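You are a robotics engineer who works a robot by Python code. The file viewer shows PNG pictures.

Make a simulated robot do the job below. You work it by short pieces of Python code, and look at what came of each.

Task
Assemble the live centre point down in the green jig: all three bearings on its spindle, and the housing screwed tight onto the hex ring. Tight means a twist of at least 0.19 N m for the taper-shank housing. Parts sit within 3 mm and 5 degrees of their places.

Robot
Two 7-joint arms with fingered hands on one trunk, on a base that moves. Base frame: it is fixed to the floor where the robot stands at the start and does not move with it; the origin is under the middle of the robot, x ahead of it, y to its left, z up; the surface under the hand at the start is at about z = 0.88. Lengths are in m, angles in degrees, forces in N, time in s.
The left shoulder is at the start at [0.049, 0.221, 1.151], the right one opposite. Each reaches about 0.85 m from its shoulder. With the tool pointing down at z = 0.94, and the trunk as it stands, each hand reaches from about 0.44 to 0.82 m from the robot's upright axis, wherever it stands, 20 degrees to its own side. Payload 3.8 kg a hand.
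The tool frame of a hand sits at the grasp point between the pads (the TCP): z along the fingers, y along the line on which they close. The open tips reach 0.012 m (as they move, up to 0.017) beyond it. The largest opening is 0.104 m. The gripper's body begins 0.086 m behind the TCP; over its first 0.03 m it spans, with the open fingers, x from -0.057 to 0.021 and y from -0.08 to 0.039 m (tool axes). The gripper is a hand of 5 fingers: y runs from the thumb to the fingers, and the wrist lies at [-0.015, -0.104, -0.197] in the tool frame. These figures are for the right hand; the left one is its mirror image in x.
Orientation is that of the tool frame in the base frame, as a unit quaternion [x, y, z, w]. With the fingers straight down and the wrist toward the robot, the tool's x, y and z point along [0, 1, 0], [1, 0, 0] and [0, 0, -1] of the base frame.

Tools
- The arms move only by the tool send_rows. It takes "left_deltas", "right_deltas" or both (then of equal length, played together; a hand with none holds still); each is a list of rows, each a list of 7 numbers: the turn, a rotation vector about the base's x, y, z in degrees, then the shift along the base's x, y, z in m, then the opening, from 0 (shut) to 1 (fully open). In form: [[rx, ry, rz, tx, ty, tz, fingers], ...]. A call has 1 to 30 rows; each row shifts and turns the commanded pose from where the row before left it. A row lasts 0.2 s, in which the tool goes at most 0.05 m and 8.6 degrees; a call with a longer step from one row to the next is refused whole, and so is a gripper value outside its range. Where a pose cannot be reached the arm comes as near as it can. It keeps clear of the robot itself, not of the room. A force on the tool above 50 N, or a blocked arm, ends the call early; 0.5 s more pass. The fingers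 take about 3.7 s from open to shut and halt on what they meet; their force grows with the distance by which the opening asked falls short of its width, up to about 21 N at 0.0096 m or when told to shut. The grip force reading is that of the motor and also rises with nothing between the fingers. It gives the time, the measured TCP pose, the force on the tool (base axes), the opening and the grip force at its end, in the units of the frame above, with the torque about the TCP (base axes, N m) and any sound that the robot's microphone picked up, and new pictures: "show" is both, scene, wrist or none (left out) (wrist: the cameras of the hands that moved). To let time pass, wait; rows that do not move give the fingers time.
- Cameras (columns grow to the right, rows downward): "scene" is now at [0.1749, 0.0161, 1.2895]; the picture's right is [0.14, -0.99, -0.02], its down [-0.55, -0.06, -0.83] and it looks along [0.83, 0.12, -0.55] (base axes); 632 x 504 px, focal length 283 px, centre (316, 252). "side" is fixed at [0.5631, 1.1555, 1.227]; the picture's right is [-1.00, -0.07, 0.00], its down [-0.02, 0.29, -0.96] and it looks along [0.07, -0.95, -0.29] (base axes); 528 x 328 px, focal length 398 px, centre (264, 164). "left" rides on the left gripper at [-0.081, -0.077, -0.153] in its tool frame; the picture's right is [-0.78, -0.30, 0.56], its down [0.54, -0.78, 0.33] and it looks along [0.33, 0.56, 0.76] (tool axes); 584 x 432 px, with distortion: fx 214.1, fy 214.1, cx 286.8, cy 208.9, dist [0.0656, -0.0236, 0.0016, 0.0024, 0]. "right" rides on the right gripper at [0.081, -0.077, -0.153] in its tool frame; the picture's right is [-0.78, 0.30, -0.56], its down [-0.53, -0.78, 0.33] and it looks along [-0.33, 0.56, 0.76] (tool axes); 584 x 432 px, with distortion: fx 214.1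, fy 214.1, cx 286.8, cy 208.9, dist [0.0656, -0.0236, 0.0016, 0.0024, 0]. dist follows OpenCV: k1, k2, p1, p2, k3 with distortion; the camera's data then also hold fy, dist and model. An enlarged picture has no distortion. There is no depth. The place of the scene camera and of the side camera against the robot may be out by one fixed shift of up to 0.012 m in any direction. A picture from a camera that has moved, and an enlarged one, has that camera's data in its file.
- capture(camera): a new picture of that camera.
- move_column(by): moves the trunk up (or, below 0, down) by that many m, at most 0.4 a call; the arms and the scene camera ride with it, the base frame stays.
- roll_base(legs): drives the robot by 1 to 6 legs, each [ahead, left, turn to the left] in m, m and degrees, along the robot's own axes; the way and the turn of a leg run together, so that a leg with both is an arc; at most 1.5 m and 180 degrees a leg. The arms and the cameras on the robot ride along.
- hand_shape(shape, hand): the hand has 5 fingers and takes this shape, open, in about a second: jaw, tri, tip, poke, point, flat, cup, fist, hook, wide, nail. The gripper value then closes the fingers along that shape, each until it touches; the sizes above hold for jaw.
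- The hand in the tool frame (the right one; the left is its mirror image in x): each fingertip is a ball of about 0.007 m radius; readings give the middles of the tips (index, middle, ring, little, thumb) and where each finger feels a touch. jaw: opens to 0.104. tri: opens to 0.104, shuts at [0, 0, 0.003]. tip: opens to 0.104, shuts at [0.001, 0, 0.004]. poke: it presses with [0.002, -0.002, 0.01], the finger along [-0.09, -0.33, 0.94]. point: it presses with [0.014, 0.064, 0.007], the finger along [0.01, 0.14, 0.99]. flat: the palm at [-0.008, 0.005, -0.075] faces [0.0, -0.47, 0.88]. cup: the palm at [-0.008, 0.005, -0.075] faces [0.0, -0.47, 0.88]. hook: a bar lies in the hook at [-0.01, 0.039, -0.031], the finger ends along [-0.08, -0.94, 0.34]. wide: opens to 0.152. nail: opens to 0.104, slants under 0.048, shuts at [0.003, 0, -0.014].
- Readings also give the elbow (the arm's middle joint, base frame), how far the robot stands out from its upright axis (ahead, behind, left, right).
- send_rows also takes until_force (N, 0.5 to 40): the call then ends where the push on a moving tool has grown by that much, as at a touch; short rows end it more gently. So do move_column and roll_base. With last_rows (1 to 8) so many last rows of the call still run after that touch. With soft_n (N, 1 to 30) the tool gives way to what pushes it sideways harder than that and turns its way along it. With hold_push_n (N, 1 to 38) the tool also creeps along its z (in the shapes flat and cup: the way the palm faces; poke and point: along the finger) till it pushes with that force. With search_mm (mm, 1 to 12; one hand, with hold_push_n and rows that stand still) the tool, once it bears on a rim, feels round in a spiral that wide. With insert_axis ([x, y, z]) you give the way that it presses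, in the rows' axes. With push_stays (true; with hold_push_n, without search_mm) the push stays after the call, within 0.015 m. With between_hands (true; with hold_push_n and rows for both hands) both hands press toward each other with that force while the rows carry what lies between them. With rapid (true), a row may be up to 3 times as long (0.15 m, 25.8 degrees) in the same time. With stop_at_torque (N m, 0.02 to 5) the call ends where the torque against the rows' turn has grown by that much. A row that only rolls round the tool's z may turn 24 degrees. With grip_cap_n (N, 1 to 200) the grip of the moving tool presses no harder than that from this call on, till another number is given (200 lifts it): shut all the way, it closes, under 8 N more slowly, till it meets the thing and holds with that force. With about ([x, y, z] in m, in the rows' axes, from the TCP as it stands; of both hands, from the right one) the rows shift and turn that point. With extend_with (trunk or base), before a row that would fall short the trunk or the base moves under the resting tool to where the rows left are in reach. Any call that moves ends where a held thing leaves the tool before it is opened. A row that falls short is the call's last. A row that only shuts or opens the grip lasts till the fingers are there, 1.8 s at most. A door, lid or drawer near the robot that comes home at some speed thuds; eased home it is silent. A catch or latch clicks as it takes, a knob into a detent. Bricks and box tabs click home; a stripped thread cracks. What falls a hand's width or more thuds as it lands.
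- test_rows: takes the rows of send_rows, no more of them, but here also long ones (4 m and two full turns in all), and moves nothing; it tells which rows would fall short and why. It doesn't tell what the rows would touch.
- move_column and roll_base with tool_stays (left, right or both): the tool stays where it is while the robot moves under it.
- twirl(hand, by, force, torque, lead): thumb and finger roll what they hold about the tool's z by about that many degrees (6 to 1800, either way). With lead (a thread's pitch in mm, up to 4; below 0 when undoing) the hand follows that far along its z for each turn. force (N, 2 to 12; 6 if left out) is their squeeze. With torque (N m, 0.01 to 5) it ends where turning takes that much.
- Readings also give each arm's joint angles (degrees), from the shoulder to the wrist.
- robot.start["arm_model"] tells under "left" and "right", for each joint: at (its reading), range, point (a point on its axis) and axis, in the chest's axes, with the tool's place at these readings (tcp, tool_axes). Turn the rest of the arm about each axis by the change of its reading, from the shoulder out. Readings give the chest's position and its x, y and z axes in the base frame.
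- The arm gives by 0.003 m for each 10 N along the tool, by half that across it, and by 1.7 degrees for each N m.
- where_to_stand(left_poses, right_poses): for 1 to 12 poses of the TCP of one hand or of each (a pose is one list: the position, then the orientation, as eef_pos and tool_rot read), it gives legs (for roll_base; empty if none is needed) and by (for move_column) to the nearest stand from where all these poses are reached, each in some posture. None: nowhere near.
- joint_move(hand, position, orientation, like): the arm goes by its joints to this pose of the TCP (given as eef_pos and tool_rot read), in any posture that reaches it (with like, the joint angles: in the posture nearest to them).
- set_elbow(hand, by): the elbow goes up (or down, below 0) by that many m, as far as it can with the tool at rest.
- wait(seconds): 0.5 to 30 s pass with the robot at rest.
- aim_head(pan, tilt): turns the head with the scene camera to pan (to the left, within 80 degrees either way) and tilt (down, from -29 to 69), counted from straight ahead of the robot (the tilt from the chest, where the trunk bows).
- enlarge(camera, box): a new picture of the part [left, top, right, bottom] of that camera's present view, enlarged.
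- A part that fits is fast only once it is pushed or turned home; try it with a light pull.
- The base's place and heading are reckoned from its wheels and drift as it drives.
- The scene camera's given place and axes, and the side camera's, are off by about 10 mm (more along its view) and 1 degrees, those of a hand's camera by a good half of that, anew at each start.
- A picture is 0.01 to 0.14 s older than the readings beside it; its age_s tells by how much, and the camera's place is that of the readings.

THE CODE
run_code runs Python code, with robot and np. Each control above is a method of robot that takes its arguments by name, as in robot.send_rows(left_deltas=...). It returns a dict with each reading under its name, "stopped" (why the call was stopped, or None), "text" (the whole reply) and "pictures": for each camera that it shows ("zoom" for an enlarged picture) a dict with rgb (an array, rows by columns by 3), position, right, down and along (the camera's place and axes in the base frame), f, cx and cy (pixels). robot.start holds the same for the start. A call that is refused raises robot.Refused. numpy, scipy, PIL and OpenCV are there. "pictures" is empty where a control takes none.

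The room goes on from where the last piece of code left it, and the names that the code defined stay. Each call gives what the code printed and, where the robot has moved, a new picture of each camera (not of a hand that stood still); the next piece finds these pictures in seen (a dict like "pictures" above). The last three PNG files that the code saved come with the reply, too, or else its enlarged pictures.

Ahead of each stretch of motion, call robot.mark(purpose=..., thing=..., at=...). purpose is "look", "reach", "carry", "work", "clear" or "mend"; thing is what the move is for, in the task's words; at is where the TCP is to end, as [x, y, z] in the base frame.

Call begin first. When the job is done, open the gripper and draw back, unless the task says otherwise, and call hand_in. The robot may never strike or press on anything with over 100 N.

Request:
begin()

```text
The code runs in /workdir/runs/start0.
t: 0.0
left_eef_pos: [0.3875, 0.4531, 1.1495]
left_tool_rot: [0.707, 0.707, 0.0, 0.0]
left_force: [-0.3, 0.6, 1.0]
left_wrist_torque: [-0.02, -0.01, 0.02]
left_opening: 0.1036
left_gripper_force: 0.0
left_shape: jaw
left_fingertips: [[-0.0057, 0.0579, 0.0024], [0.0107, 0.059, 0.0042], [0.0281, 0.0597, 0.0005], [0.0431, 0.0574, -0.018], [-0.0004, -0.059, 0.0018]]
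left_joint angles: [11.3, 75.0, 44.5, 112.9, 82.2, -103.9, 12.4]
left_elbow: [0.0763, 0.5102, 1.0957]
right_eef_pos: [0.5356, 0.0439, 1.2001]
right_tool_rot: [0.706, 0.708, 0.0, 0.0]
right_force: [-0.1, 0.1, 1.0]
right_wrist_torque: [-0.01, 0.02, 0.02]
right_opening: 0.1038
right_gripper_force: 0.0
right_shape: jaw
right_fingertips: [[0.005, 0.0574, 0.0029], [-0.0108, 0.0593, 0.0041], [-0.0284, 0.0587, 0.0003], [-0.0426, 0.0575, -0.0194], [-0.0006, -0.0587, 0.0018]]
right_joint angles: [113.6, 9.5, -67.1, 78.4, -114.9, 103.3, -118.2]
right_elbow: [0.3277, -0.2454, 1.2414]
trunk travel left (down, up): [-0.229, 0.228]
robot x, y, heading: [-0.001, -0.0018, -0.1]
stands out: [0.611, 0.316, 0.572, 0.316]
chest position: [0.011, 0.0001, 1.1561]
chest axes: [[0.9906, 0.0, -0.1369], [0.0, 1.0, -0.0001], [0.1369, 0.0001, 0.9906]]
head pan, tilt: [7.9, 25.6]
at 0 s; pictures: scene, right, left, side
```

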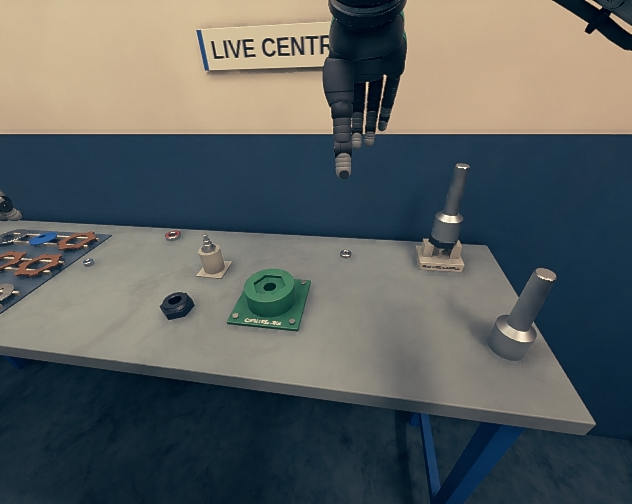

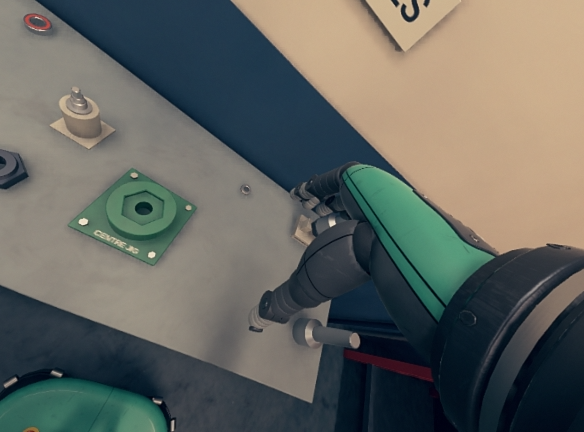

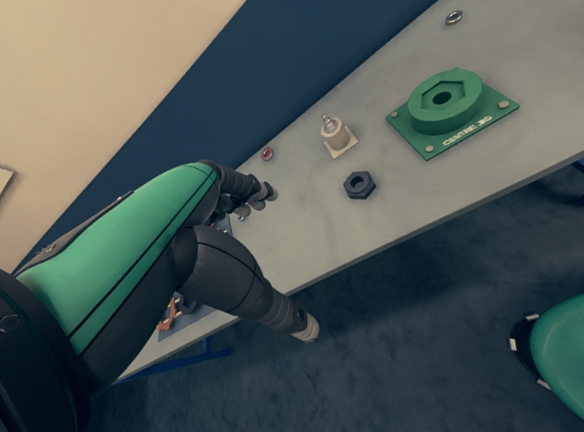

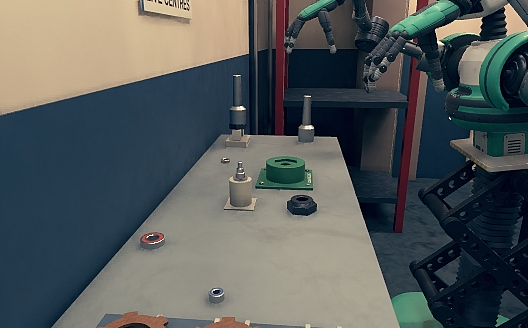

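```python
from PIL import Image
print(robot.start.keys())
for k,v in robot.start['pictures'].items():
    print(k,{a:b for a,b in v.items() if a!='rgb'})
print(robot.start['arm_model'])
Z={}
def zoom(cam,box,name=None):
    r=robot.enlarge(camera=cam,box=box)
    p=r['pictures']['zoom']
    if name:
        Z[name]=p
        Image.fromarray(p['rgb']).save(name+'.png')
    return p
p=zoom('scene',[150,220,250,330],'s1')
print(p['rgb'].shape,{a:b for a,b in p.items() if a!='rgb'})
p=zoom('scene',[400,150,500,290],'s2')
p=zoom('side',[200,140,330,230],'d1')
```

```text
dict_keys(['stopped', 'text', 't', 'left_eef_pos', 'left_tool_rot', 'left_force', 'left_wrist_torque', 'left_opening', 'left_gripper_force', 'left_shape', 'left_fingertips', 'left_joint angles', 'left_elbow', 'right_eef_pos', 'right_tool_rot', 'right_force', 'right_wrist_torque', 'right_opening', 'right_gripper_force', 'right_shape', 'right_fingertips', 'right_joint angles', 'right_elbow', 'trunk travel left (down, up)', 'robot x, y, heading', 'stands out', 'chest position', 'chest axes', 'head pan, tilt', 'pictures', 'arm_model'])
scene {'position': array([0.1749, 0.0161, 1.2895]), 'right': array([ 0.1361, -0.9905, -0.0187]), 'down': array([-0.548 , -0.0596, -0.8344]), 'along': array([ 0.8253,  0.1238, -0.5509]), 'f': 282.6, 'cx': 316.0, 'cy': 252.0, 'age_s': 0.034}
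right {'position': array([0.4571, 0.1246, 1.3501]), 'right': array([ 0.2977, -0.7755,  0.5569]), 'down': array([-0.7771, -0.5356, -0.3305]), 'along': array([ 0.5545, -0.3343, -0.7621]), 'f': 214.1, 'cx': 286.8, 'cy': 208.9, 'fy': 214.1, 'dist': array([ 0.0656, -0.0236,  0.0016,  0.0024,  0.    ]), 'model': 'radial', 'age_s': 0.047}
left {'position': array([0.3095, 0.371 , 1.3029]), 'right': array([-0.2972, -0.7759, -0.5564]), 'down': array([-0.7762,  0.5357, -0.3325]), 'along': array([ 0.5561,  0.3331, -0.7615]), 'f': 214.1, 'cx': 286.8, 'cy': 208.9, 'fy': 214.1, 'dist': array([ 0.0656, -0.0236,  0.0016,  0.0024,  0.    ]), 'model': 'radial', 'age_s': 0.029}
side {'position': array([0.5631, 1.1555, 1.227 ]), 'right': array([-0.9972, -0.0744,  0.    ]), 'down': array([-0.0218,  0.2926, -0.956 ]), 'along': array([ 0.0711, -0.9533, -0.2934]), 'f': 398.4, 'cx': 264.0, 'cy': 164.0, 'age_s': 0.051}
{'left': {'at': [11.27, 74.98, 44.53, 112.93, 82.17, -103.91, 12.4], 'range': [[-66.0, 170.0], [-23.0, 147.0], [-147.0, 147.0], [2.0, 144.0], [-164.0, 164.0], [-115.0, 115.0], [-172.0, 172.0]], 'point': [[0.0397, 0.1519, 0.0003], [0.0397, 0.2209, 0.0003], [0.0441, 0.3056, -0.022], [0.0713, 0.5084, -0.0501], [0.1319, 0.5148, 0.0403], [0.2438, 0.4682, 0.2275], [0.2826, 0.4682, 0.1885]], 'axis': [[0.0, -1.0, -0.0001], [0.9807, 0.0, 0.1956], [-0.0507, -0.9659, 0.2539], [0.8224, -0.1846, -0.5381], [-0.5021, 0.2091, -0.8392], [-0.1529, -0.9765, -0.1518], [-0.7055, 0.0003, 0.7087]], 'slides': [False, False, False, False, False, False, False], 'tcp': [0.3743, 0.4532, 0.0464], 'tool_axes': [[0.0007, 1.0, 0.0002], [0.9906, -0.0007, 0.1369], [0.137, 0.0001, -0.9906]]}, 'right': {'at': [113.65, 9.5, -67.14, 78.43, -114.93, 103.28, -118.25], 'range': [[-66.0, 170.0], [-23.0, 147.0], [-147.0, 147.0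], [2.0, 144.0], [-164.0, 164.0], [-115.0, 115.0], [-172.0, 172.0]], 'point': [[0.0397, -0.1522, 0.0002], [0.0397, -0.2213, 0.0002], [0.1189, -0.2357, 0.0349], [0.303, -0.2426, 0.1281], [0.3466, -0.1628, 0.1883], [0.3834, 0.0284, 0.2971], [0.4221, 0.0284, 0.2581]], 'axis': [[0.0, -1.0, -0.0001], [0.4013, 0.0001, -0.9159], [0.9034, -0.1651, 0.3958], [-0.4285, -0.3833, 0.8182], [0.1648, 0.8572, 0.4879], [-0.625, 0.4735, -0.6207], [0.7048, 0.0003, -0.7094]], 'slides': [False, False, False, False, False, False, False], 'tcp': [0.5137, 0.0435, 0.1159], 'tool_axes': [[-0.0001, 1.0, 0.0004], [0.9907, 0.0, 0.1359], [0.1359, 0.0004, -0.9907]]}}
(504, 632, 3) {'position': array([0.1749, 0.0161, 1.2895]), 'right': array([ 0.1361, -0.9905, -0.0187]), 'down': array([-0.548 , -0.0596, -0.8344]), 'along': array([ 0.8253,  0.1238, -0.5509]), 'f': 1294.7, 'cx': 847.5, 'cy': 146.6, 'age_s': 0.034}
at 0 s; pictures: s1.png, s2.png, d1.png
```

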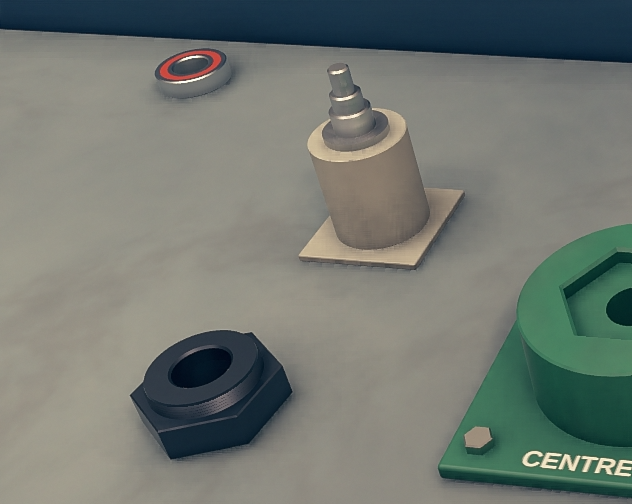

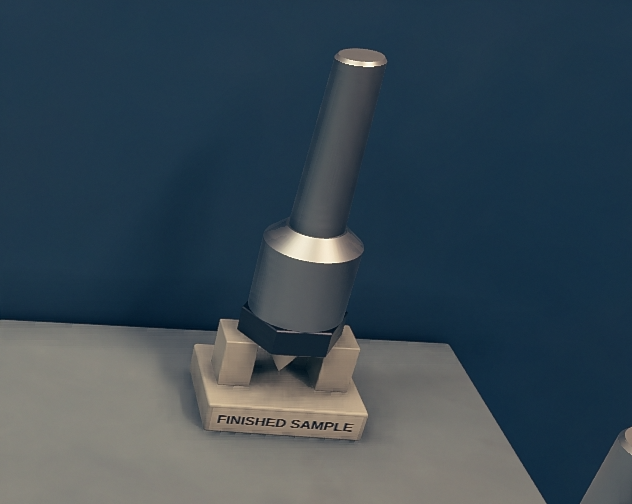

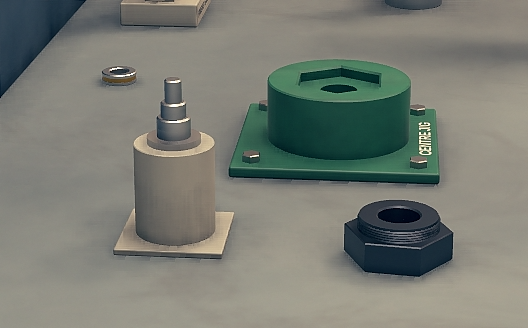

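```python
p=zoom('side',[130,215,250,310],'d2')
p=zoom('side',[205,80,325,170],'d3')
p=zoom('scene',[0,180,125,320],'s3')
```

```text
at 0 s; pictures: d2.png, d3.png, s3.png
```

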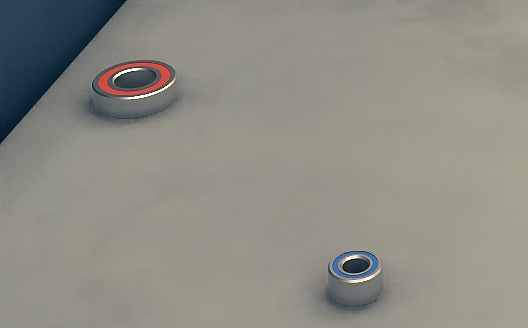

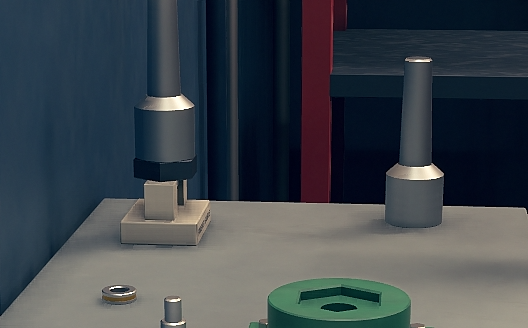

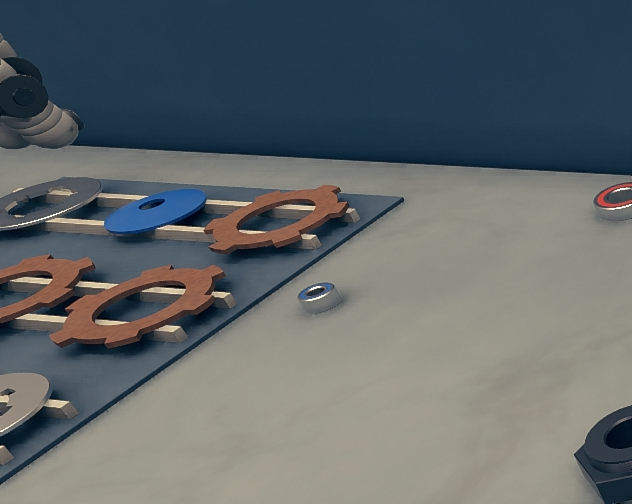

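```python
p=zoom('scene',[220,255,320,335],'s4')
p=zoom('scene',[470,260,580,370],'s5')
p=zoom('scene',[320,235,370,275],'s6')
```

```text
at 0 s; pictures: s4.png, s5.png, s6.png
```

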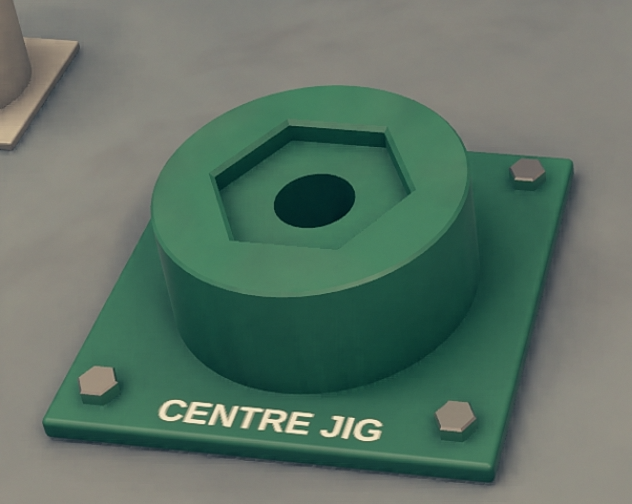

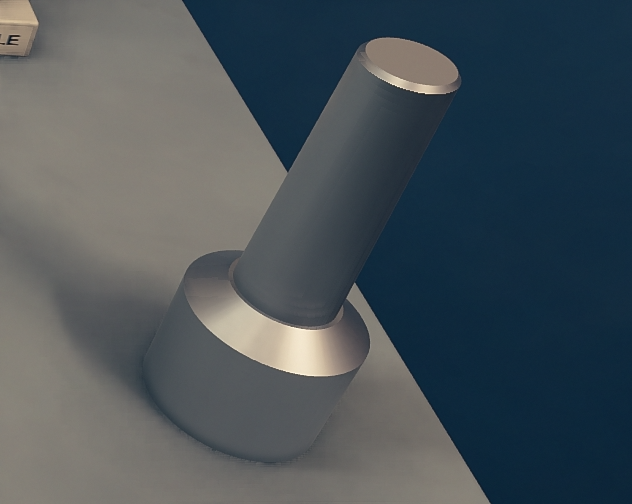

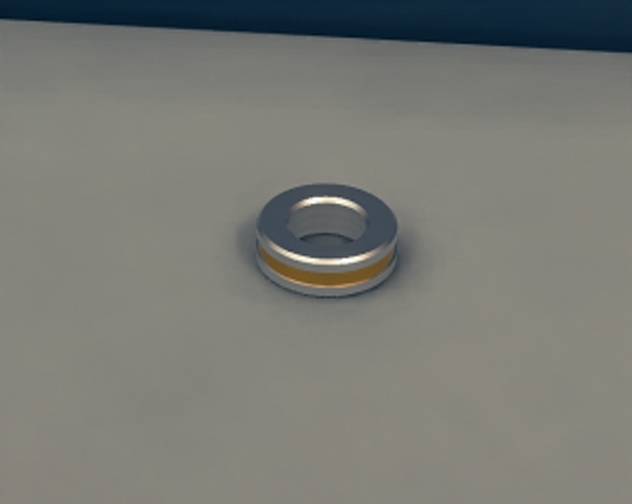

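```python
p=zoom('left',[380,55,530,170],'l1')
print({a:b for a,b in p.items() if a!='rgb'},p['rgb'].shape)
p=zoom('left',[300,105,410,210],'l2')
p=zoom('right',[60,160,205,272],'r1')
```

```text
{'position': array([0.3095, 0.371 , 1.3029]), 'right': array([-0.2972, -0.7759, -0.5564]), 'down': array([-0.7762,  0.5357, -0.3325]), 'along': array([ 0.5561,  0.3331, -0.7615]), 'f': 836.1, 'cx': -335.7, 'cy': 582.8, 'age_s': 0.029} (436, 584, 3)
at 0 s; pictures: l1.png, l2.png, r1.png
```

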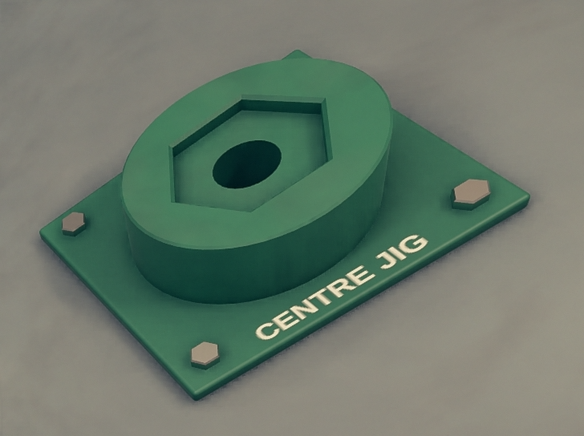

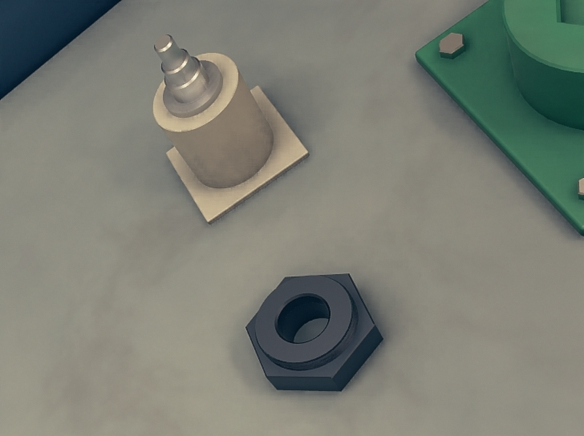

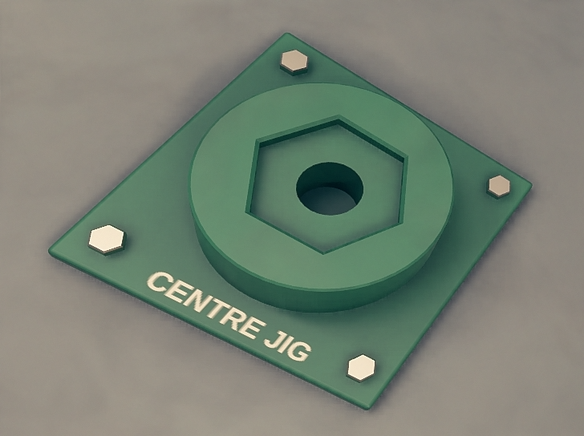

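```python
p=zoom('right',[0,75,130,195],'r2')
p=zoom('right',[0,0,90,65],'r3')
p=zoom('right',[270,290,380,410],'r4')
```

```text
at 0 s; pictures: r2.png, r3.png, r4.png
```

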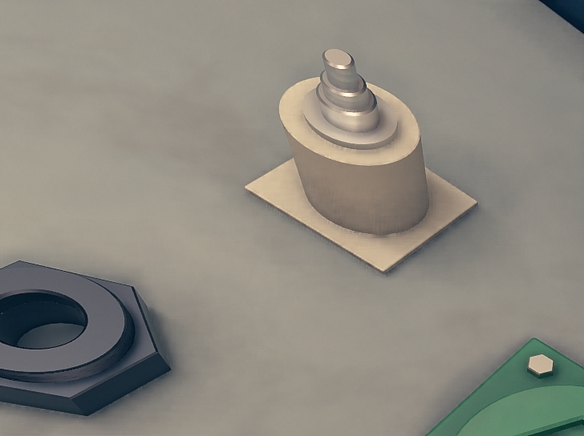

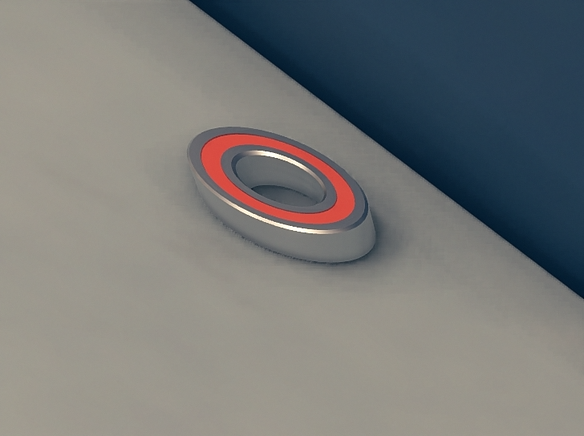

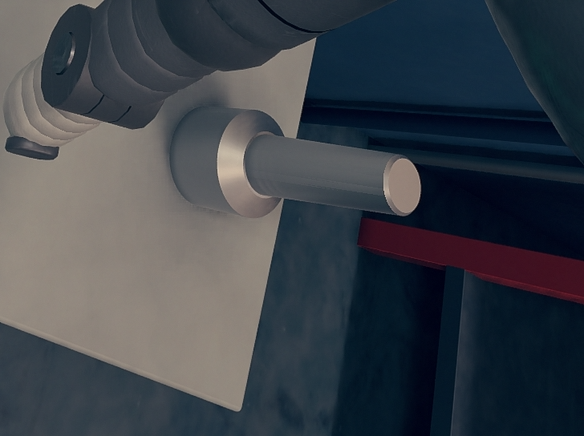

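```python
p=zoom('right',[210,160,290,220],'r5')
p=zoom('left',[415,0,495,55],'l3')
p=zoom('left',[215,135,300,235],'l4')
```

```text
at 0 s; pictures: r5.png, l3.png, l4.png
```

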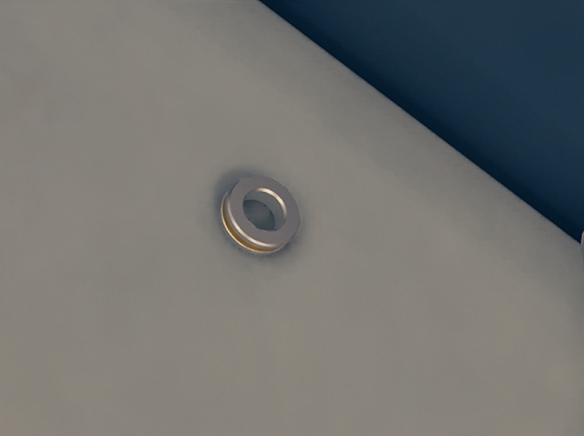

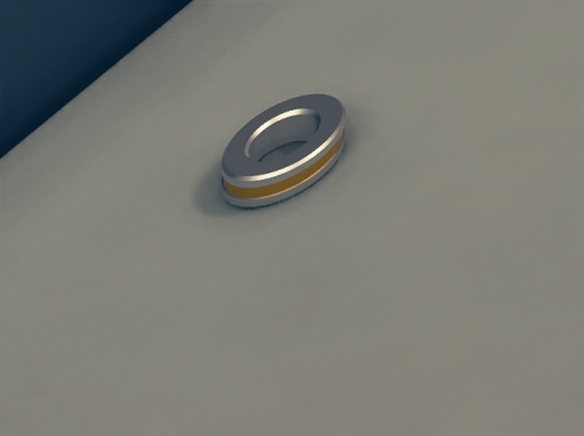

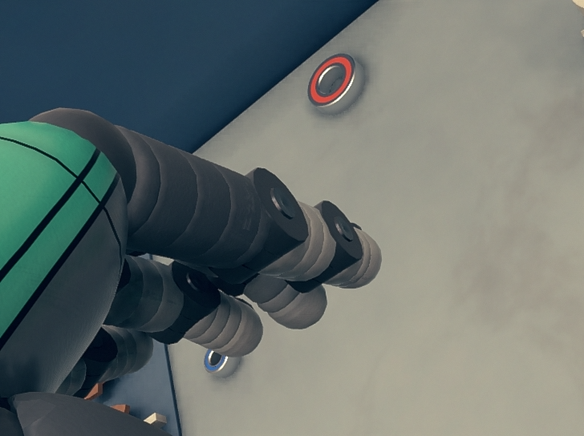

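```python
from scipy.spatial.transform import Rotation as Rot
from scipy.optimize import least_squares
import cv2
camof={'s':'scene','d':'side','l':'left','r':'right'}
obs={
'B1':{'s4':(98.5,380.5),'l1':(205,352.5),'r1':(106.5,238),'d1':(419,159)},
'B2':{'s4':(455,415),'l1':(471,190.5),'r1':(361.5,367),'d1':(418,107)},
'B3':{'s4':(527.5,170.5),'r1':(499.5,185.5)},
'B4':{'l1':(73,221.5),'r1':(294,60),'d1':(251,153.5),'r2':(540.5,363.5),'l2':(451,43)},
'sp':{'s1':(338,67.5),'d1':(172.5,80),'l2':(163,43),'r2':(338,58)},
'red':{'s1':(191,64.5),'d2':(134,77.5),'r3':(279,178),'l4':(331.5,80)},
'thr':{'s6':(327,221),'d1':(119,71.5),'r5':(264,210),'l3':(283,135)},
'blue':{'s3':(316.5,291.5),'d2':(355.5,264.5)},
'hous':{'s5':(411,61),'d3':(418,58.5),'r4':(404,185)},
'hex':{'s1':(201,367),'d1':(399,214),'l2':(303,318)},
'P1':{'s1':(300,256),'l2':(208,221),'r2':(245,187),'d1':(222,255)},
'P2':{'s1':(415,265),'l2':(308,152),'r2':(385,271),'d1':(235,211)},
'P3':{'s1':(464,190),'l2':(258,86),'r2':(477,203)},
}
CAL={c:np.zeros(6) for c in camof.values()}
def camRt(p,cal):
    R=np.array([p['right'],p['down'],p['along']]).T
    U,_,Vt=np.linalg.svd(R);R=U@Vt
    return R@Rot.from_rotvec(cal[3:]).as_matrix(), np.array(p['position'])+R@cal[:3]
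def proj(p,cal,X):
    R,t=camRt(p,cal)
    c=(np.atleast_2d(X)-t)@R
    x=c[:,0]/c[:,2];y=c[:,1]/c[:,2]
    if 'dist' in p:
        k1,k2,p1,p2,k3=p['dist'];r2=x*x+y*y;s=1+k1*r2+k2*r2**2+k3*r2**3
        x,y=x*s+2*p1*x*y+p2*(r2+2*x*x),y*s+p1*(r2+2*y*y)+2*p2*x*y
    return np.stack([p['cx']+p['f']*x,p['cy']+p['f']*y],1)
def ray(p,cal,uv):
    R,t=camRt(p,cal)
    x,y=(uv[0]-p['cx'])/p['f'],(uv[1]-p['cy'])/p['f']
    if 'dist' in p:
        x,y=cv2.undistortPoints(np.array([[[x,y]]],float),np.eye(3),np.array(p['dist']))[0,0]
    d=R@np.array([x,y,1]);return t,d/np.linalg.norm(d)
def onz(p,cal,uv,z):
    t,d=ray(p,cal,uv);return t+d*(z-t[2])/d[2]
def tri(rays):
    A=np.zeros((3,3));b=np.zeros(3)
    for t,d in rays:
        M=np.eye(3)-np.outer(d,d);A+=M;b+=M@t
    return np.linalg.solve(A,b)
np.set_printoptions(precision=4,suppress=True,linewidth=150)
def BA(obs,verbose=True):
    names=list(obs);cams=list(CAL)
    X0=np.array([tri([ray(Z[k],CAL[camof[k[0]]],uv) for k,uv in obs[n].items()]) for n in names])
    def res(v):
        cal={c:v[6*i:6*i+6] for i,c in enumerate(cams)}
        X=v[24:].reshape(-1,3);r=[]
        for n,x in zip(names,X):
            for k,uv in obs[n].items():
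                r+=list((proj(Z[k],cal[camof[k[0]]],x)[0]-uv)/1.0)
        for c in cams:
            s=(0.008,0.012) if c in('scene','side') else (0.0035,0.006)
            r+=list(cal[c][:3]/s[0])+list(cal[c][3:]/s[1])
        return np.array(r)
    s=least_squares(res,np.r_[np.concatenate([CAL[c] for c in cams]),X0.ravel()],x_scale=0.001)
    cov=np.linalg.inv(s.jac.T@s.jac);sd=np.sqrt(np.diag(cov))
    for i,c in enumerate(cams):
        CAL[c]=s.x[6*i:6*i+6]
        if verbose:print(c,CAL[c][:3],np.degrees(CAL[c][3:]))
    P={n:x for n,x in zip(names,s.x[24:].reshape(-1,3))}
    if verbose:
        for i,n in enumerate(names):
            print(n,P[n],sd[24+3*i:27+3*i],{k:tuple(np.round(proj(Z[k],CAL[camof[k[0]]],P[n])[0]-uv,1).tolist()) for k,uv in obs[n].items()})
    return P
P=BA(obs)
```

```text
scene [-0.0117 -0.0128  0.0067] [-1.1735 -0.4917  0.8082]
side [-0.009   0.0015 -0.0007] [-0.2195 -0.1222  0.0922]
left [0.0028 0.0012 0.006 ] [ 0.0054  0.0733 -0.0913]
right [ 0.004   0.0042 -0.006 ] [ 0.3704 -0.1771 -0.1586]
B1 [0.5366 0.2476 0.8946] [0.003  0.0028 0.004 ] {'s4': (-0.4, -0.3), 'l1': (-0.2, 0.3), 'r1': (0.6, 0.6), 'd1': (0.1, -0.0)}
B2 [0.5344 0.1361 0.8946] [0.0031 0.003  0.0041] {'s4': (0.0, 0.0), 'l1': (-0.3, -0.1), 'r1': (-0.1, 0.4), 'd1': (-0.2, -0.1)}
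B3 [0.6465 0.1339 0.8934] [0.0036 0.0031 0.0043] {'s4': (0.1, -0.0), 'r1': (-0.2, -0.1)}
B4 [0.6482 0.2457 0.8948] [0.0035 0.0029 0.0041] {'l1': (-0.4, 0.0), 'r1': (0.0, -0.1), 'd1': (0.3, 0.2), 'r2': (0.0, 0.4), 'l2': (-0.1, -0.3)}
sp [0.6846 0.3583 0.9802] [0.0035 0.0028 0.0036] {'s1': (-0.1, 0.5), 'd1': (-0.2, -0.5), 'l2': (0.1, 0.2), 'r2': (0.2, -0.2)}
red [0.8162 0.5435 0.8946] [0.0044 0.0036 0.0044] {'s1': (-0.1, 0.1), 'd2': (0.3, 0.3), 'r3': (0.1, -0.1), 'l4': (-0.1, -0.3)}
thr [0.7711 0.048  0.8907] [0.0043 0.0036 0.0045] {'s6': (0.1, 0.1), 'd1': (0.4, -0.1), 'r5': (-0.0, -0.2), 'l3': (-0.1, 0.0)}
blue [0.674  0.6906 0.8942] [0.0038 0.0042 0.0043] {'s3': (0.0, -0.0), 'd2': (0.0, 0.0)}
hous [ 0.5284 -0.2345  1.0405] [0.0034 0.0051 0.0038] {'s5': (0.0, -0.0), 'd3': (0.1, 0.1), 'r4': (0.0, -0.0)}
hex [0.5518 0.3772 0.9077] [0.0031 0.0029 0.004 ] {'s1': (0.5, -0.4), 'd1': (0.5, 0.1), 'l2': (-0.2, 0.4)}
P1 [0.6537 0.3905 0.8853] [0.0035 0.003  0.0042] {'s1': (-0.7, 0.0), 'l2': (0.5, 0.9), 'r2': (0.5, 0.1), 'd1': (-0.7, -0.7)}
P2 [0.6521 0.327  0.886 ] [0.0035 0.0029 0.0042] {'s1': (0.4, -0.6), 'l2': (0.8, -0.6), 'r2': (-1.2, 0.3), 'd1': (-0.7, 0.7)}
P3 [0.7147 0.3261 0.8857] [0.0039 0.003  0.0043] {'s1': (0.0, 0.9), 'l2': (0.5, -0.5), 'r2': (-0.1, -1.0)}
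at 0 s; pictures: none, as the robot has not moved
```

```python
p=zoom('side',[215,155,270,213],'d4')
p=zoom('side',[278,188,328,220],'d5')
p=zoom('left',[335,163,385,205],'l5')
```

```text
at 0 s; pictures: d4.png, d5.png, l5.png
```

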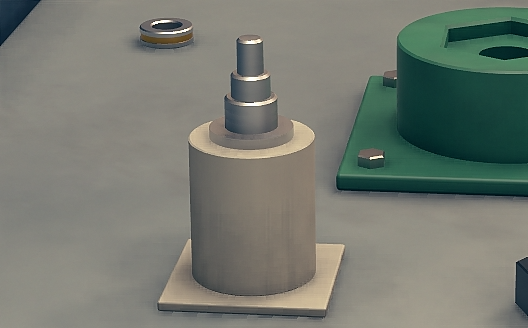

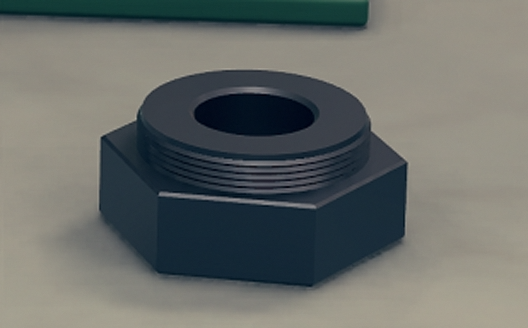

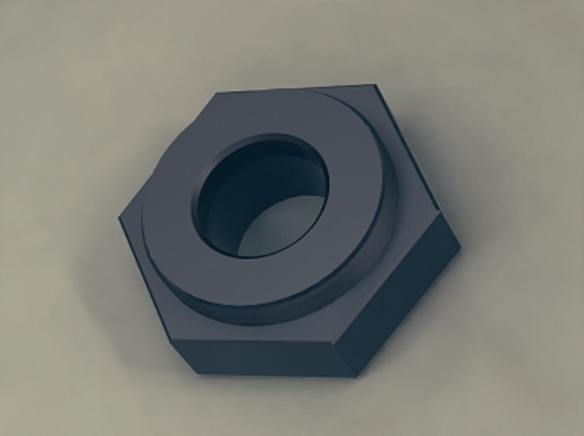

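```python
def C(k): return CAL[camof[k[0]]]
def T(**kw): return tri([ray(Z[k],C(k),uv) for k,uv in kw.items()])
def OZ(k,uv,z): return onz(Z[k],C(k),uv,z)
# hex ring top corners
a=T(l5=(119,217),d5=(158,194));b=T(l5=(170,340),d5=(317,205));c=T(l5=(333,343),d5=(407,162));d=T(l5=(217,93),d5=(101,138))
print(a,b,c,d)
print('bottom',T(l5=(197,374),d5=(313,286)),T(l5=(356,377),d5=(403,238)))
zt=np.mean([a[2],b[2],c[2],d[2]])
H=np.array([OZ('l5',uv,zt) for uv in [(119,217),(170,340),(333,343),(441,210),(376,84),(217,93)]])
hc=H.mean(0);print(hc,np.linalg.norm(H-hc,axis=1),np.degrees(np.arctan2(*(H-hc)[:,1::-1].T))%60)
# pocket
J=np.array([T(r1=p1,l1=p2,s4=p3) for p1,p2,p3 in [((256,139),(169,146),(209,176)),((339,114),(243,95),(288,120)),((408,157),(326,97),(387,127)),((404,224),(332,159),(416,191)),((324,255),(252,213),(338,251)),((245,213),(171,203),(229,241))]])
jc=J.mean(0);print(J,jc,np.linalg.norm(J-jc,axis=1),np.degrees(np.arctan2(*(J-jc)[:,1::-1].T))%60)
print('floor hole',T(r1=(329.5,188.5),l1=(246.5,164.5),s4=(314.5,200.5)))
def width(k,uv1,uv2,X):
    R,t=camRt(Z[k],C(k));d=np.linalg.norm(X-t)
    d1=ray(Z[k],C(k),uv1)[1];d2=ray(Z[k],C(k),uv2)[1]
    return d*np.arccos(d1@d2)
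def zat(k,uv,xy):
    t,d=ray(Z[k],C(k),uv);s=((np.array(xy[:2])-t[:2])@d[:2])/(d[:2]@d[:2]);return (t+s*d)[2]
for n,u1,u2,v in [('top',236,263,39),('s2',231,270,76),('s1',224,277,98),('collar',209,293,126),('stand',189,315,137),('standbot',192,316,273)]:
    print(n,round(width('d4',(u1,v),(u2,v),P['sp']),4),round(zat('d4',((u1+u2)/2,v),P['sp']),4))
print('hex boss',width('d5',(138,113),(370,118),P['hex']),'bore',width('d5',(195,112),(314,114),P['hex']))
print('red',width('d2',(92,82),(177,74),P['red']),width('d2',(113,80),(156,76),P['red']),zat('d2',(135,100),P['red']))
print('blue',width('d2',(328,266),(383,266),P['blue']),width('d2',(342,266),(370,266),P['blue']),zat('d2',(355,292),P['blue']))
print('thr',width('s6',(256,226),(398,226),P['thr']),width('s6',(289,224),(367,224),P['thr']),zat('s6',(326,253),P['thr']))
for n,u1,u2,v in [('top',404,432,59),('shankbot',399,432,164),('body',386,444,175),('bot',385,442,220)]:
    print(n,round(width('d3',(u1,v),(u2,v),P['hous']),4),round(zat('d3',((u1+u2)/2,v),P['hous']),4))
```

```text
[0.5713 0.4024 0.8994] [0.54   0.4065 0.8999] [0.521  0.3814 0.899 ] [0.5833 0.3733 0.8991]
bottom [0.5401 0.407  0.8825] [0.5211 0.3818 0.8823]
[0.5521 0.3774 0.8994] [0.0315 0.0314 0.0314 0.0317 0.0314 0.0313] [52.5984 51.7426 52.6449 52.3498 52.2465 52.5739]
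[[0.589  0.2195 0.9482]
 [0.5996 0.195  0.9585]
 [0.5991 0.1661 0.946 ]
 [0.5903 0.1595 0.9169]
 [0.579  0.1853 0.9036]
 [0.5775 0.2164 0.9232]] [0.5891 0.1903 0.9327] [0.033  0.0282 0.0294 0.0347 0.0312 0.0301] [30.1376 24.2254 52.5192 32.2346 26.4459 53.9367]
floor hole [0.5909 0.1908 0.924 ]
top 0.0101 0.98
s2 0.0145 0.9655
s1 0.0198 0.9568
collar 0.0313 0.9456
stand 0.0469 0.9412
standbot 0.046 0.8856
hex boss 0.0472431339959973 bore 0.024236508893780075
red 0.04172244825014244 0.021108654833786718 0.8820766532470317
blue 0.021847550469046007 0.011124182559669205 0.8813538085116059
thr 0.028099635028250792 0.015435479138335805 0.8829444664649146
top 0.0264 1.0401
shankbot 0.0314 0.9389
body 0.0553 0.9281
bot 0.0544 0.8831
at 0 s; pictures: none, as the robot has not moved
```

```python
r1=[(256,139),(339,114),(408,157),(404,224),(324,255),(245,213)]
l1=[(169,146),(243,95),(326,97),(332,159),(252,213),(171,203)]
s4=[(209,176),(288,120),(387,127),(416,191),(338,251),(229,241)]
for k,L in (('r1',r1),('l1',l1),('s4',s4)):
    J=np.array([OZ(k,uv,0.931) for uv in L]);jc=J.mean(0)
    print(k,jc,np.linalg.norm(J-jc,axis=1),np.degrees(np.arctan2(*(J-jc)[:,1::-1].T)))
J=np.array([T(r1=r1[i],l1=l1[(i+0)%6],s4=s4[i]) for i in range(6)])
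for sh in range(6):
  for sh2 in range(6):
    J=np.array([T(r1=r1[i],l1=l1[(i+sh)%6],s4=s4[(i+sh2)%6]) for i in range(6)])
    if J[:,2].std()<0.002: print(sh,sh2,J,J.mean(0))
import inspect
print([m for m in dir(robot) if not m.startswith('_')])
```

```text
r1 [0.5914 0.1906 0.931 ] [0.034  0.034  0.0333 0.0341 0.0336 0.0339] [  88.4931   29.1789  -31.6626  -91.0001 -150.8132  148.8984]
l1 [0.5914 0.1903 0.931 ] [0.0337 0.0332 0.034  0.0332 0.0339 0.0339] [  29.1113  -31.9092  -90.4722 -151.0912  149.2364   88.5306]
s4 [0.5914 0.1909 0.931 ] [0.0334 0.0338 0.0339 0.0338 0.0337 0.0336] [  90.0818   28.6794  -30.6807  -91.2668 -150.9252  148.0258]
5 0 [[0.5921 0.2244 0.9309]
 [0.6207 0.207  0.9314]
 [0.6192 0.1731 0.9319]
 [0.5905 0.1567 0.9315]
 [0.562  0.1743 0.9311]
 [0.562  0.208  0.9319]] [0.5911 0.1906 0.9314]
['Refused', 'start']
at 0 s; pictures: none, as the robot has not moved
```

```python
R0=np.array([[0,1,0],[1,0,0],[0,0,-1.]]).T
def Ry(yaw): return Rot.from_euler('z',yaw,degrees=True)*Rot.from_matrix(R0)
def pose(p,yaw): return list(map(float,p))+list(map(float,Ry(yaw).as_quat()))
L=[pose([0.552,0.377,0.895],22),pose([0.591,0.19,0.94],-1),pose([0.591,0.19,1.06],-1),pose([0.685,0.358,0.96],0),pose([0.685,0.358,1.04],0),pose([0.816,0.5435,0.89],20),pose([0.674,0.69,0.89],20)]
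Rr=[pose([0.771,0.048,0.89],0),pose([0.591,0.19,0.98],20),pose([0.528,-0.2345,1.01],0),pose([0.528,-0.2345,1.14],0),pose([0.591,0.19,1.14],20),pose([0.591,0.19,1.07],20)]
r=robot.where_to_stand(left_poses=L,right_poses=Rr);print(r)
r=robot.where_to_stand(left_poses=L);print(r)
r=robot.where_to_stand(right_poses=Rr);print(r)
p=robot.start['pictures']['scene']
for uv in [(0,346),(300,383),(596,424),(486,245),(110,226)]:
    print(onz(p,CAL['scene'],uv,0.8825))
p=robot.start['pictures']['right']
for uv in [(53,372),(130,395),(165,417),(8,382)]:
    print('base',onz(p,CAL['right'],uv,0.15))
p=zoom('side',[330,0,528,328],'d6')
```

```text
{'stopped': None, 'text': 'legs: [[0.15, 0.15, 0.0]]\nby: 0.0', 'legs': [[0.15, 0.15, 0.0]], 'by': 0.0, 'pictures': {}}
{'stopped': None, 'text': 'legs: [[0.15, 0.075, 0.0]]\nby: -0.2', 'legs': [[0.15, 0.075, 0.0]], 'by': -0.2, 'pictures': {}}
{'stopped': None, 'text': 'legs: [[0.15, 0.075, 0.0]]\nby: 0.0', 'legs': [[0.15, 0.075, 0.0]], 'by': 0.0, 'pictures': {}}
[0.4302 0.6606 0.8825]
[0.4231 0.1014 0.8825]
[ 0.4119 -0.3009  0.8825]
[ 0.8477 -0.3083  0.8825]
[0.8665 0.7908 0.8825]
base [0.2075 0.1922 0.15  ]
base [ 0.2024 -0.0736  0.15  ]
base [ 0.1679 -0.2343  0.15  ]
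base [0.1504 0.2857 0.15  ]
at 0 s; pictures: scene, side, d6.png
```

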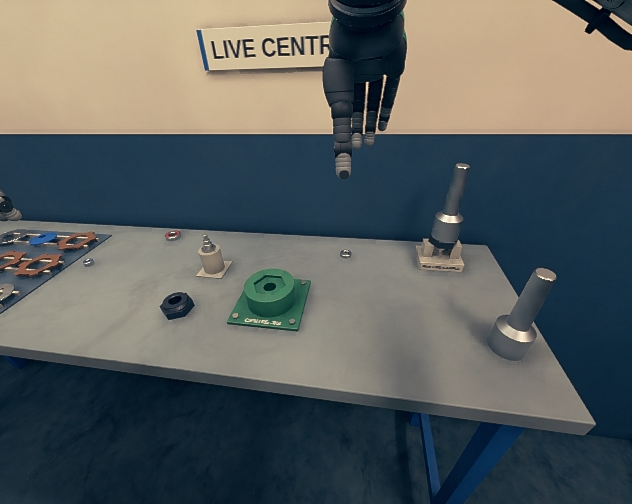

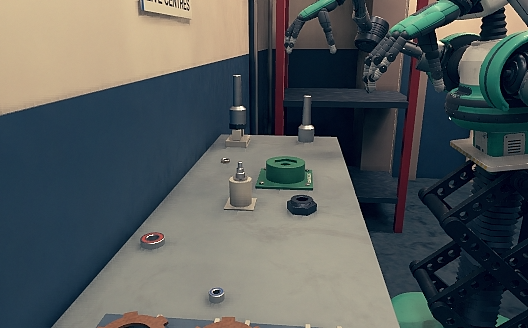

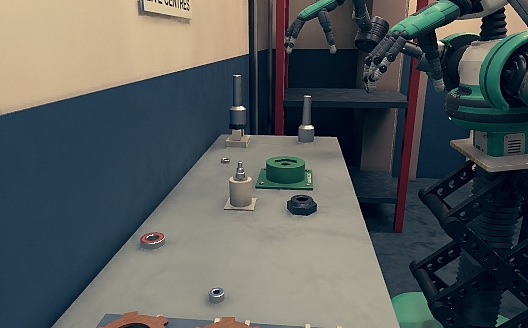

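```python
AM=robot.start['arm_model']
def fk(h,q):
    m=AM[h];R=np.eye(3);t=np.zeros(3);pts=[]
    for i in range(7):
        ax=np.array(m['axis'][i]);ax/=np.linalg.norm(ax);pt=np.array(m['point'][i])
        pts.append(R@pt+t)
        Ri=cv2.Rodrigues(ax*np.radians(q[i]-m['at'][i]))[0]
        t=R@(pt-Ri@pt)+t;R=R@Ri
    return R@np.array(m['tcp'])+t,R@np.array(m['tool_axes']).T,np.array(pts)
CA=np.array(robot.start['chest axes']).T;CP=np.array(robot.start['chest position'])
def ik(h,p,R,base,q0=None):
    m=AM[h];rg=np.array(m['range']);q0=np.array(m['at'] if q0 is None else q0)
    pc=CA.T@(np.array(p)-CP-np.array([base[0],base[1],0]));Rc=CA.T@R.as_matrix()
    mid=rg.mean(1);half=(rg[:,1]-rg[:,0])/2
    def f(q):
        a,b,_=fk(h,q)
        return np.r_[(a-pc)*1000,np.degrees(cv2.Rodrigues(b@Rc.T)[0].ravel())*3,((q-mid)/half)**4*0.5]
    s=least_squares(f,np.clip(q0,rg[:,0]+1,rg[:,1]-1),bounds=(rg[:,0],rg[:,1]),max_nfev=60)
    return s.x,np.linalg.norm(s.fun[:6]),np.min(half-abs(s.x-mid))
pts={'left':{'hex':[0.552,0.377,0.895],'jig':[0.591,0.19,0.94],'jighi':[0.591,0.19,1.05],'sp':[0.685,0.358,0.96],'red':[0.816,0.5435,0.89],'blue':[0.674,0.69,0.89]},
'right':{'thr':[0.771,0.048,0.89],'jig':[0.591,0.19,0.98],'hous':[0.528,-0.2345,1.01],'jighi':[0.591,0.19,1.14],'jigh':[0.591,0.19,1.07]}}
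yaws=[-60,-40,-20,0,20,40,60]
for base in [(0.15,0.17)]:
    print(base,yaws)
    for h in pts:
        for n,p in pts[h].items():
            o=[]
            for y in yaws:
                q,e,mg=ik(h,p,Ry(y),base);o.append('%4d'%mg if e<1 else '  X ')
            print(h,n.ljust(6),''.join(o),np.round(ik(h,p,Ry(0),base)[0]))
```

```text
(0.15, 0.17) [-60, -40, -20, 0, 20, 40, 60]
left hex      16   9   3   0   1   5  11 [ 22.  67. -26. 143.  37. -82.  58.]
left jig      24  19  17  19  15  15  15 [ 91.  35. -86. 125.  48. -93.  88.]
left jighi    27  22  20   0  X   X   X  [-50. 147.  77. 122.  79. -79.  90.]
left sp       44  36  30  27   7   6   0 [ 61.  51. -46. 116.  46. -87.  49.]
left red      X   43  50  51  45  34  23 [ 62.  47. -42.  70.  54. -64.  11.]
left blue     21  32  37  41  40  32  23 [ 20.  53.  12.  88.  57. -74.  -9.]
right thr      22  30  33  33  23  X   X  [  86.   38.  -85.   91. -130.   67. -120.]
right jig      16  19  22  21  22  23  11 [ 100.   26.  -88.  119. -123.   93.  -89.]
right hous      7   5   6  11  X   X   X  [ 103.  114.  -83.  133.  -96.   65. -159.]
right jighi     8  16  20  25  31  31   7 [131.  25. -90. 109. -94.  89. -96.]
right jigh     13  17  24  27  26  27   8 [ 122.   26.  -92.  115. -103.   88.  -90.]
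at 0 s; pictures: none, as the robot has not moved
```

```python
seeds={'left':[[30,50,-10,110,60,-85,30],[70,40,-60,110,50,-90,70]],'right':[[90,30,-80,100,-120,85,-100],[50,50,-40,100,-120,85,-150]]}
def best(h,p,y,base):
    c=[ik(h,p,Ry(y),base,s) for s in seeds[h]]
    return max(c,key=lambda a:a[2] if a[1]<1 else -a[1])
for base in [(0.08,0.17),(0.10,0.15),(0.10,0.20)]:
    print(base,yaws)
    for h in pts:
        for n,p in pts[h].items():
            o=[]
            for y in yaws:
                q,e,mg=best(h,p,y,base);o.append('%4d'%mg if e<1 else '  X ')
            print(h,n.ljust(6),''.join(o),np.round(best(h,p,0,base)[0]))
```

```text
(0.08, 0.17) [-60, -40, -20, 0, 20, 40, 60]
left hex      31  23  18  15  15  14   8 [ 28.  49. -24. 129.  33. -88.  43.]
left jig      41  34  32  25  19  17  14 [ 85.  31. -79. 111.  45. -89.  76.]
left jighi    34  30  24  16  17  17  13 [ 93.  28. -69. 108.  55. -99.  70.]
left sp       44  46  41  32  24  14   6 [ 68.  43. -51.  98.  45. -83.  42.]
left red      X   X   X   33  39  34  X  [ 78.  30. -46.  36.  54. -57.  -3.]
left blue     X   33  40  46  44  37  29 [ 43.  53.  -9.  69.  57. -69. -12.]
right thr      25  36  33  34  14  X   X  [  84.   27.  -78.   68. -130.   63. -134.]
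right jig      13  19  28  32  36  30  X  [ 106.   24.  -93.  106. -120.   83.  -96.]
right hous     14  18  19  16  X   X    0 [ 100.   99.  -82.  121. -100.   65. -156.]
right jighi     7  15  21  26  33  21  X  [ 124.   22.  -88.   96. -101.   89. -106.]
right jigh     11  20  24  31  28  25  X  [ 120.   23.  -94.  102. -106.   83. -100.]
(0.1, 0.15) [-60, -40, -20, 0, 20, 40, 60]
left hex      28  20  14  11  11  13   8 [ 21.  54. -18. 133.  36. -85.  44.]
left jig      35  29  26  22  20  16  15 [ 80.  35. -74. 117.  43. -92.  75.]
left jighi    31  27  22  17  16  17  13 [ 96.  34. -71. 114.  59. -98.  73.]
left sp       44  45  40  30  24  14  13 [ 63.  46. -45. 104.  45. -84.  40.]
left red      X   X   24  43  48  45  31 [ 72.  36. -41.  45.  53. -60.  -2.]
left blue     X   31  39  43  43  37  31 [ 38.  52.  -0.  71.  55. -72. -15.]
right thr      23  31  34  43  21  X   X  [  95.   28.  -97.   74. -121.   58. -122.]
right jig      16  19  26  33  34  34   4 [ 111.   21.  -98.  107. -117.   82.  -90.]
right hous     11  12  13  16  X   X    0 [ 102.  102.  -83.  127. -101.   66. -152.]
right jighi    10  16  22  29  29  25   0 [ 131.   19.  -94.   97.  -95.   85. -102.]
right jigh     13  21  25  30  38  28   2 [ 121.   20.  -94.  103. -105.   84.  -96.]
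(0.1, 0.2) [-60, -40, -20, 0, 20, 40, 60]
left hex      25  18  13  11  12  16  10 [ 32.  50. -32. 133.  31. -90.  50.]
left jig      38  32  30  25  21  16  13 [ 90.  27. -85. 111.  48. -89.  83.]
left jighi    35  31  28  19  22  18  13 [103.  26. -79. 109.  61. -95.  79.]
left sp       47  47  41  30  26  15  12 [ 70.  42. -55. 103.  45. -85.  48.]
left red      X   X   39  51  49  42  36 [ 72.  36. -46.  53.  51. -61.   8.]
left blue     25  33  40  43  41  33  27 [ 34.  53.  -3.  81.  54. -71.  -5.]
right thr      23  34  33  35  16  X   X  [  84.   34.  -79.   77. -129.   63. -132.]
right jig      17  21  26  28  28  30  X  [ 102.   31.  -90.  114. -123.   86.  -96.]
right hous     15  17  18   9  X   X    0 [ 106.  105.  -87.  120.  -97.   65. -162.]
right jighi    11  16  21  30  29  21  X  [ 131.   28.  -94.  103.  -95.   85. -105.]
right jigh     14  20  22  24  30  24  X  [ 112.   30.  -85.  110. -111.   91. -101.]
at 0 s; pictures: none, as the robot has not moved
```

```python
for k in Z: Z[k]['pid']=k[0]+'0'; Z[k]['ep']=0
print('sample top',tri([ray(Z['s2'],CAL['scene'],(361,56)),ray(robot.start['pictures']['side'],CAL['side'],(237,75))]))
def show(r,h=None):
    print('stopped:',r['stopped'])
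    for l in r['text'].split('\n'):
        if h is None or not l.startswith('right' if h=='left' else 'left'): print(l)
robot.mark(purpose='reach',thing='hex ring',at=[0.552,0.377,0.895])
last=robot.roll_base(legs=[[0.10,0.17,0]])
print(last['stopped'])
last=robot.hand_shape(shape='tri',hand='left')
show(last)
```

```text
sample top [ 0.7623 -0.1712  1.1152]
None
stopped: None
t: 2.6
left_eef_pos: [0.4864, 0.6222, 1.1499]
left_tool_rot: [0.707, 0.707, 0.0, 0.0]
left_force: [-0.2, -1.2, -0.5]
left_wrist_torque: [0.0, 0.01, 0.0]
left_opening: 0.102
left_gripper_force: 0.0
left_shape: tri
left_fingertips: [[-0.0078, 0.0576, 0.003], [0.0086, 0.059, 0.0036], [0.0251, -0.0067, -0.0536], [0.0372, -0.0087, -0.0563], [0.0007, -0.0598, 0.0017]]
left_joint angles: [11.3, 75.1, 44.5, 112.9, 82.2, -103.9, 12.4]
left_elbow: [0.1759, 0.6788, 1.0988]
right_eef_pos: [0.6343, 0.2127, 1.1994]
right_tool_rot: [0.706, 0.708, 0.0, 0.0]
right_force: [-0.1, -0.4, -1.0]
right_wrist_torque: [-0.01, -0.02, 0.03]
right_opening: 0.1038
right_gripper_force: 0.0
right_shape: jaw
right_fingertips: [[0.005, 0.0574, 0.0029], [-0.0108, 0.0593, 0.0041], [-0.0284, 0.0587, 0.0003], [-0.0426, 0.0575, -0.0194], [-0.0006, -0.0587, 0.0018]]
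right_joint angles: [113.7, 9.5, -67.2, 78.4, -114.9, 103.3, -118.3]
right_elbow: [0.4275, -0.0733, 1.239]
trunk travel left (down, up): [-0.229, 0.228]
robot x, y, heading: [0.1028, 0.1672, -0.0]
stands out: [0.611, 0.392, 0.573, 0.334]
chest position: [0.1082, 0.1687, 1.1557]
chest axes: [[0.9906, 0.0005, -0.137], [-0.0006, 1.0, -0.0004], [0.137, 0.0005, 0.9906]]
head pan, tilt: [7.9, 25.6]
at 3 s; pictures: scene, right, left, side
```

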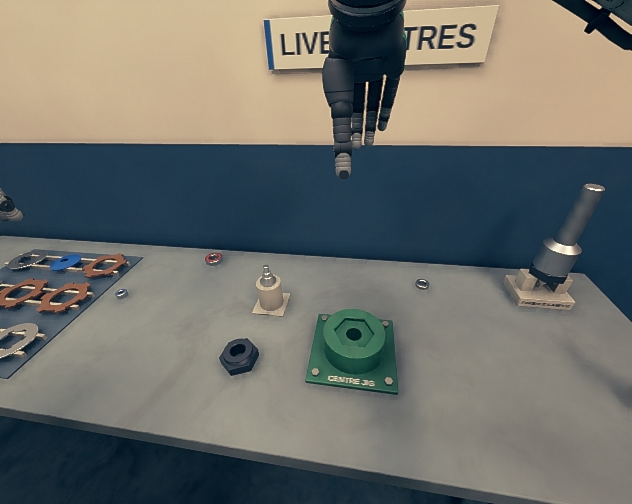

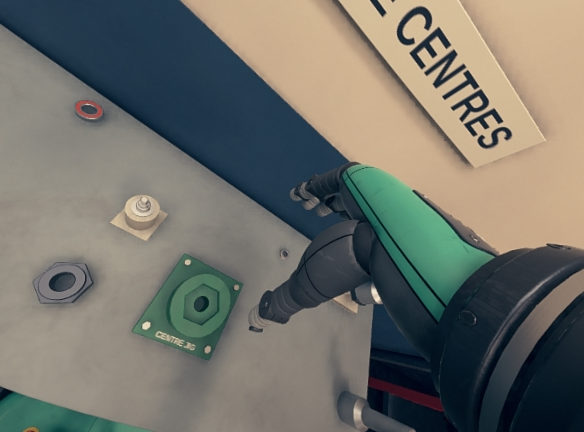

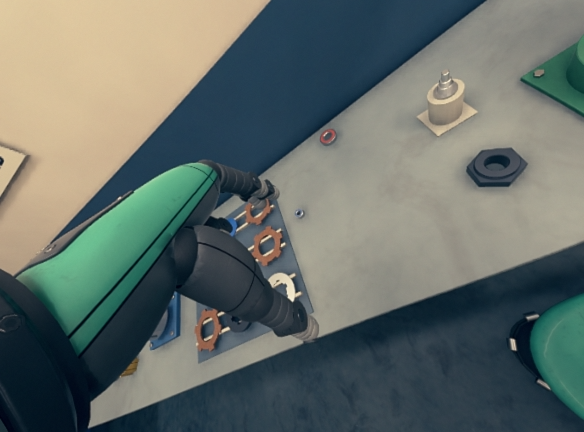

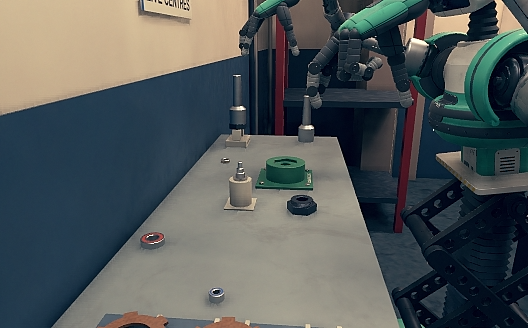

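```python
PID=1
def zm(cam,box,name):
    p=zoom(cam,[int(round(b)) for b in box],name);p['pid']=name[0]+str(PID if cam!='side' else 0);p['ep']=1 if cam!='side' else 0;return p
zm('scene',[295,300,410,400],'s7')
zm('scene',[195,245,305,385],'s8')
zm('right',[120,245,255,365],'r6')
```

```text
at 3 s; pictures: s7.png, s8.png, r6.png
```

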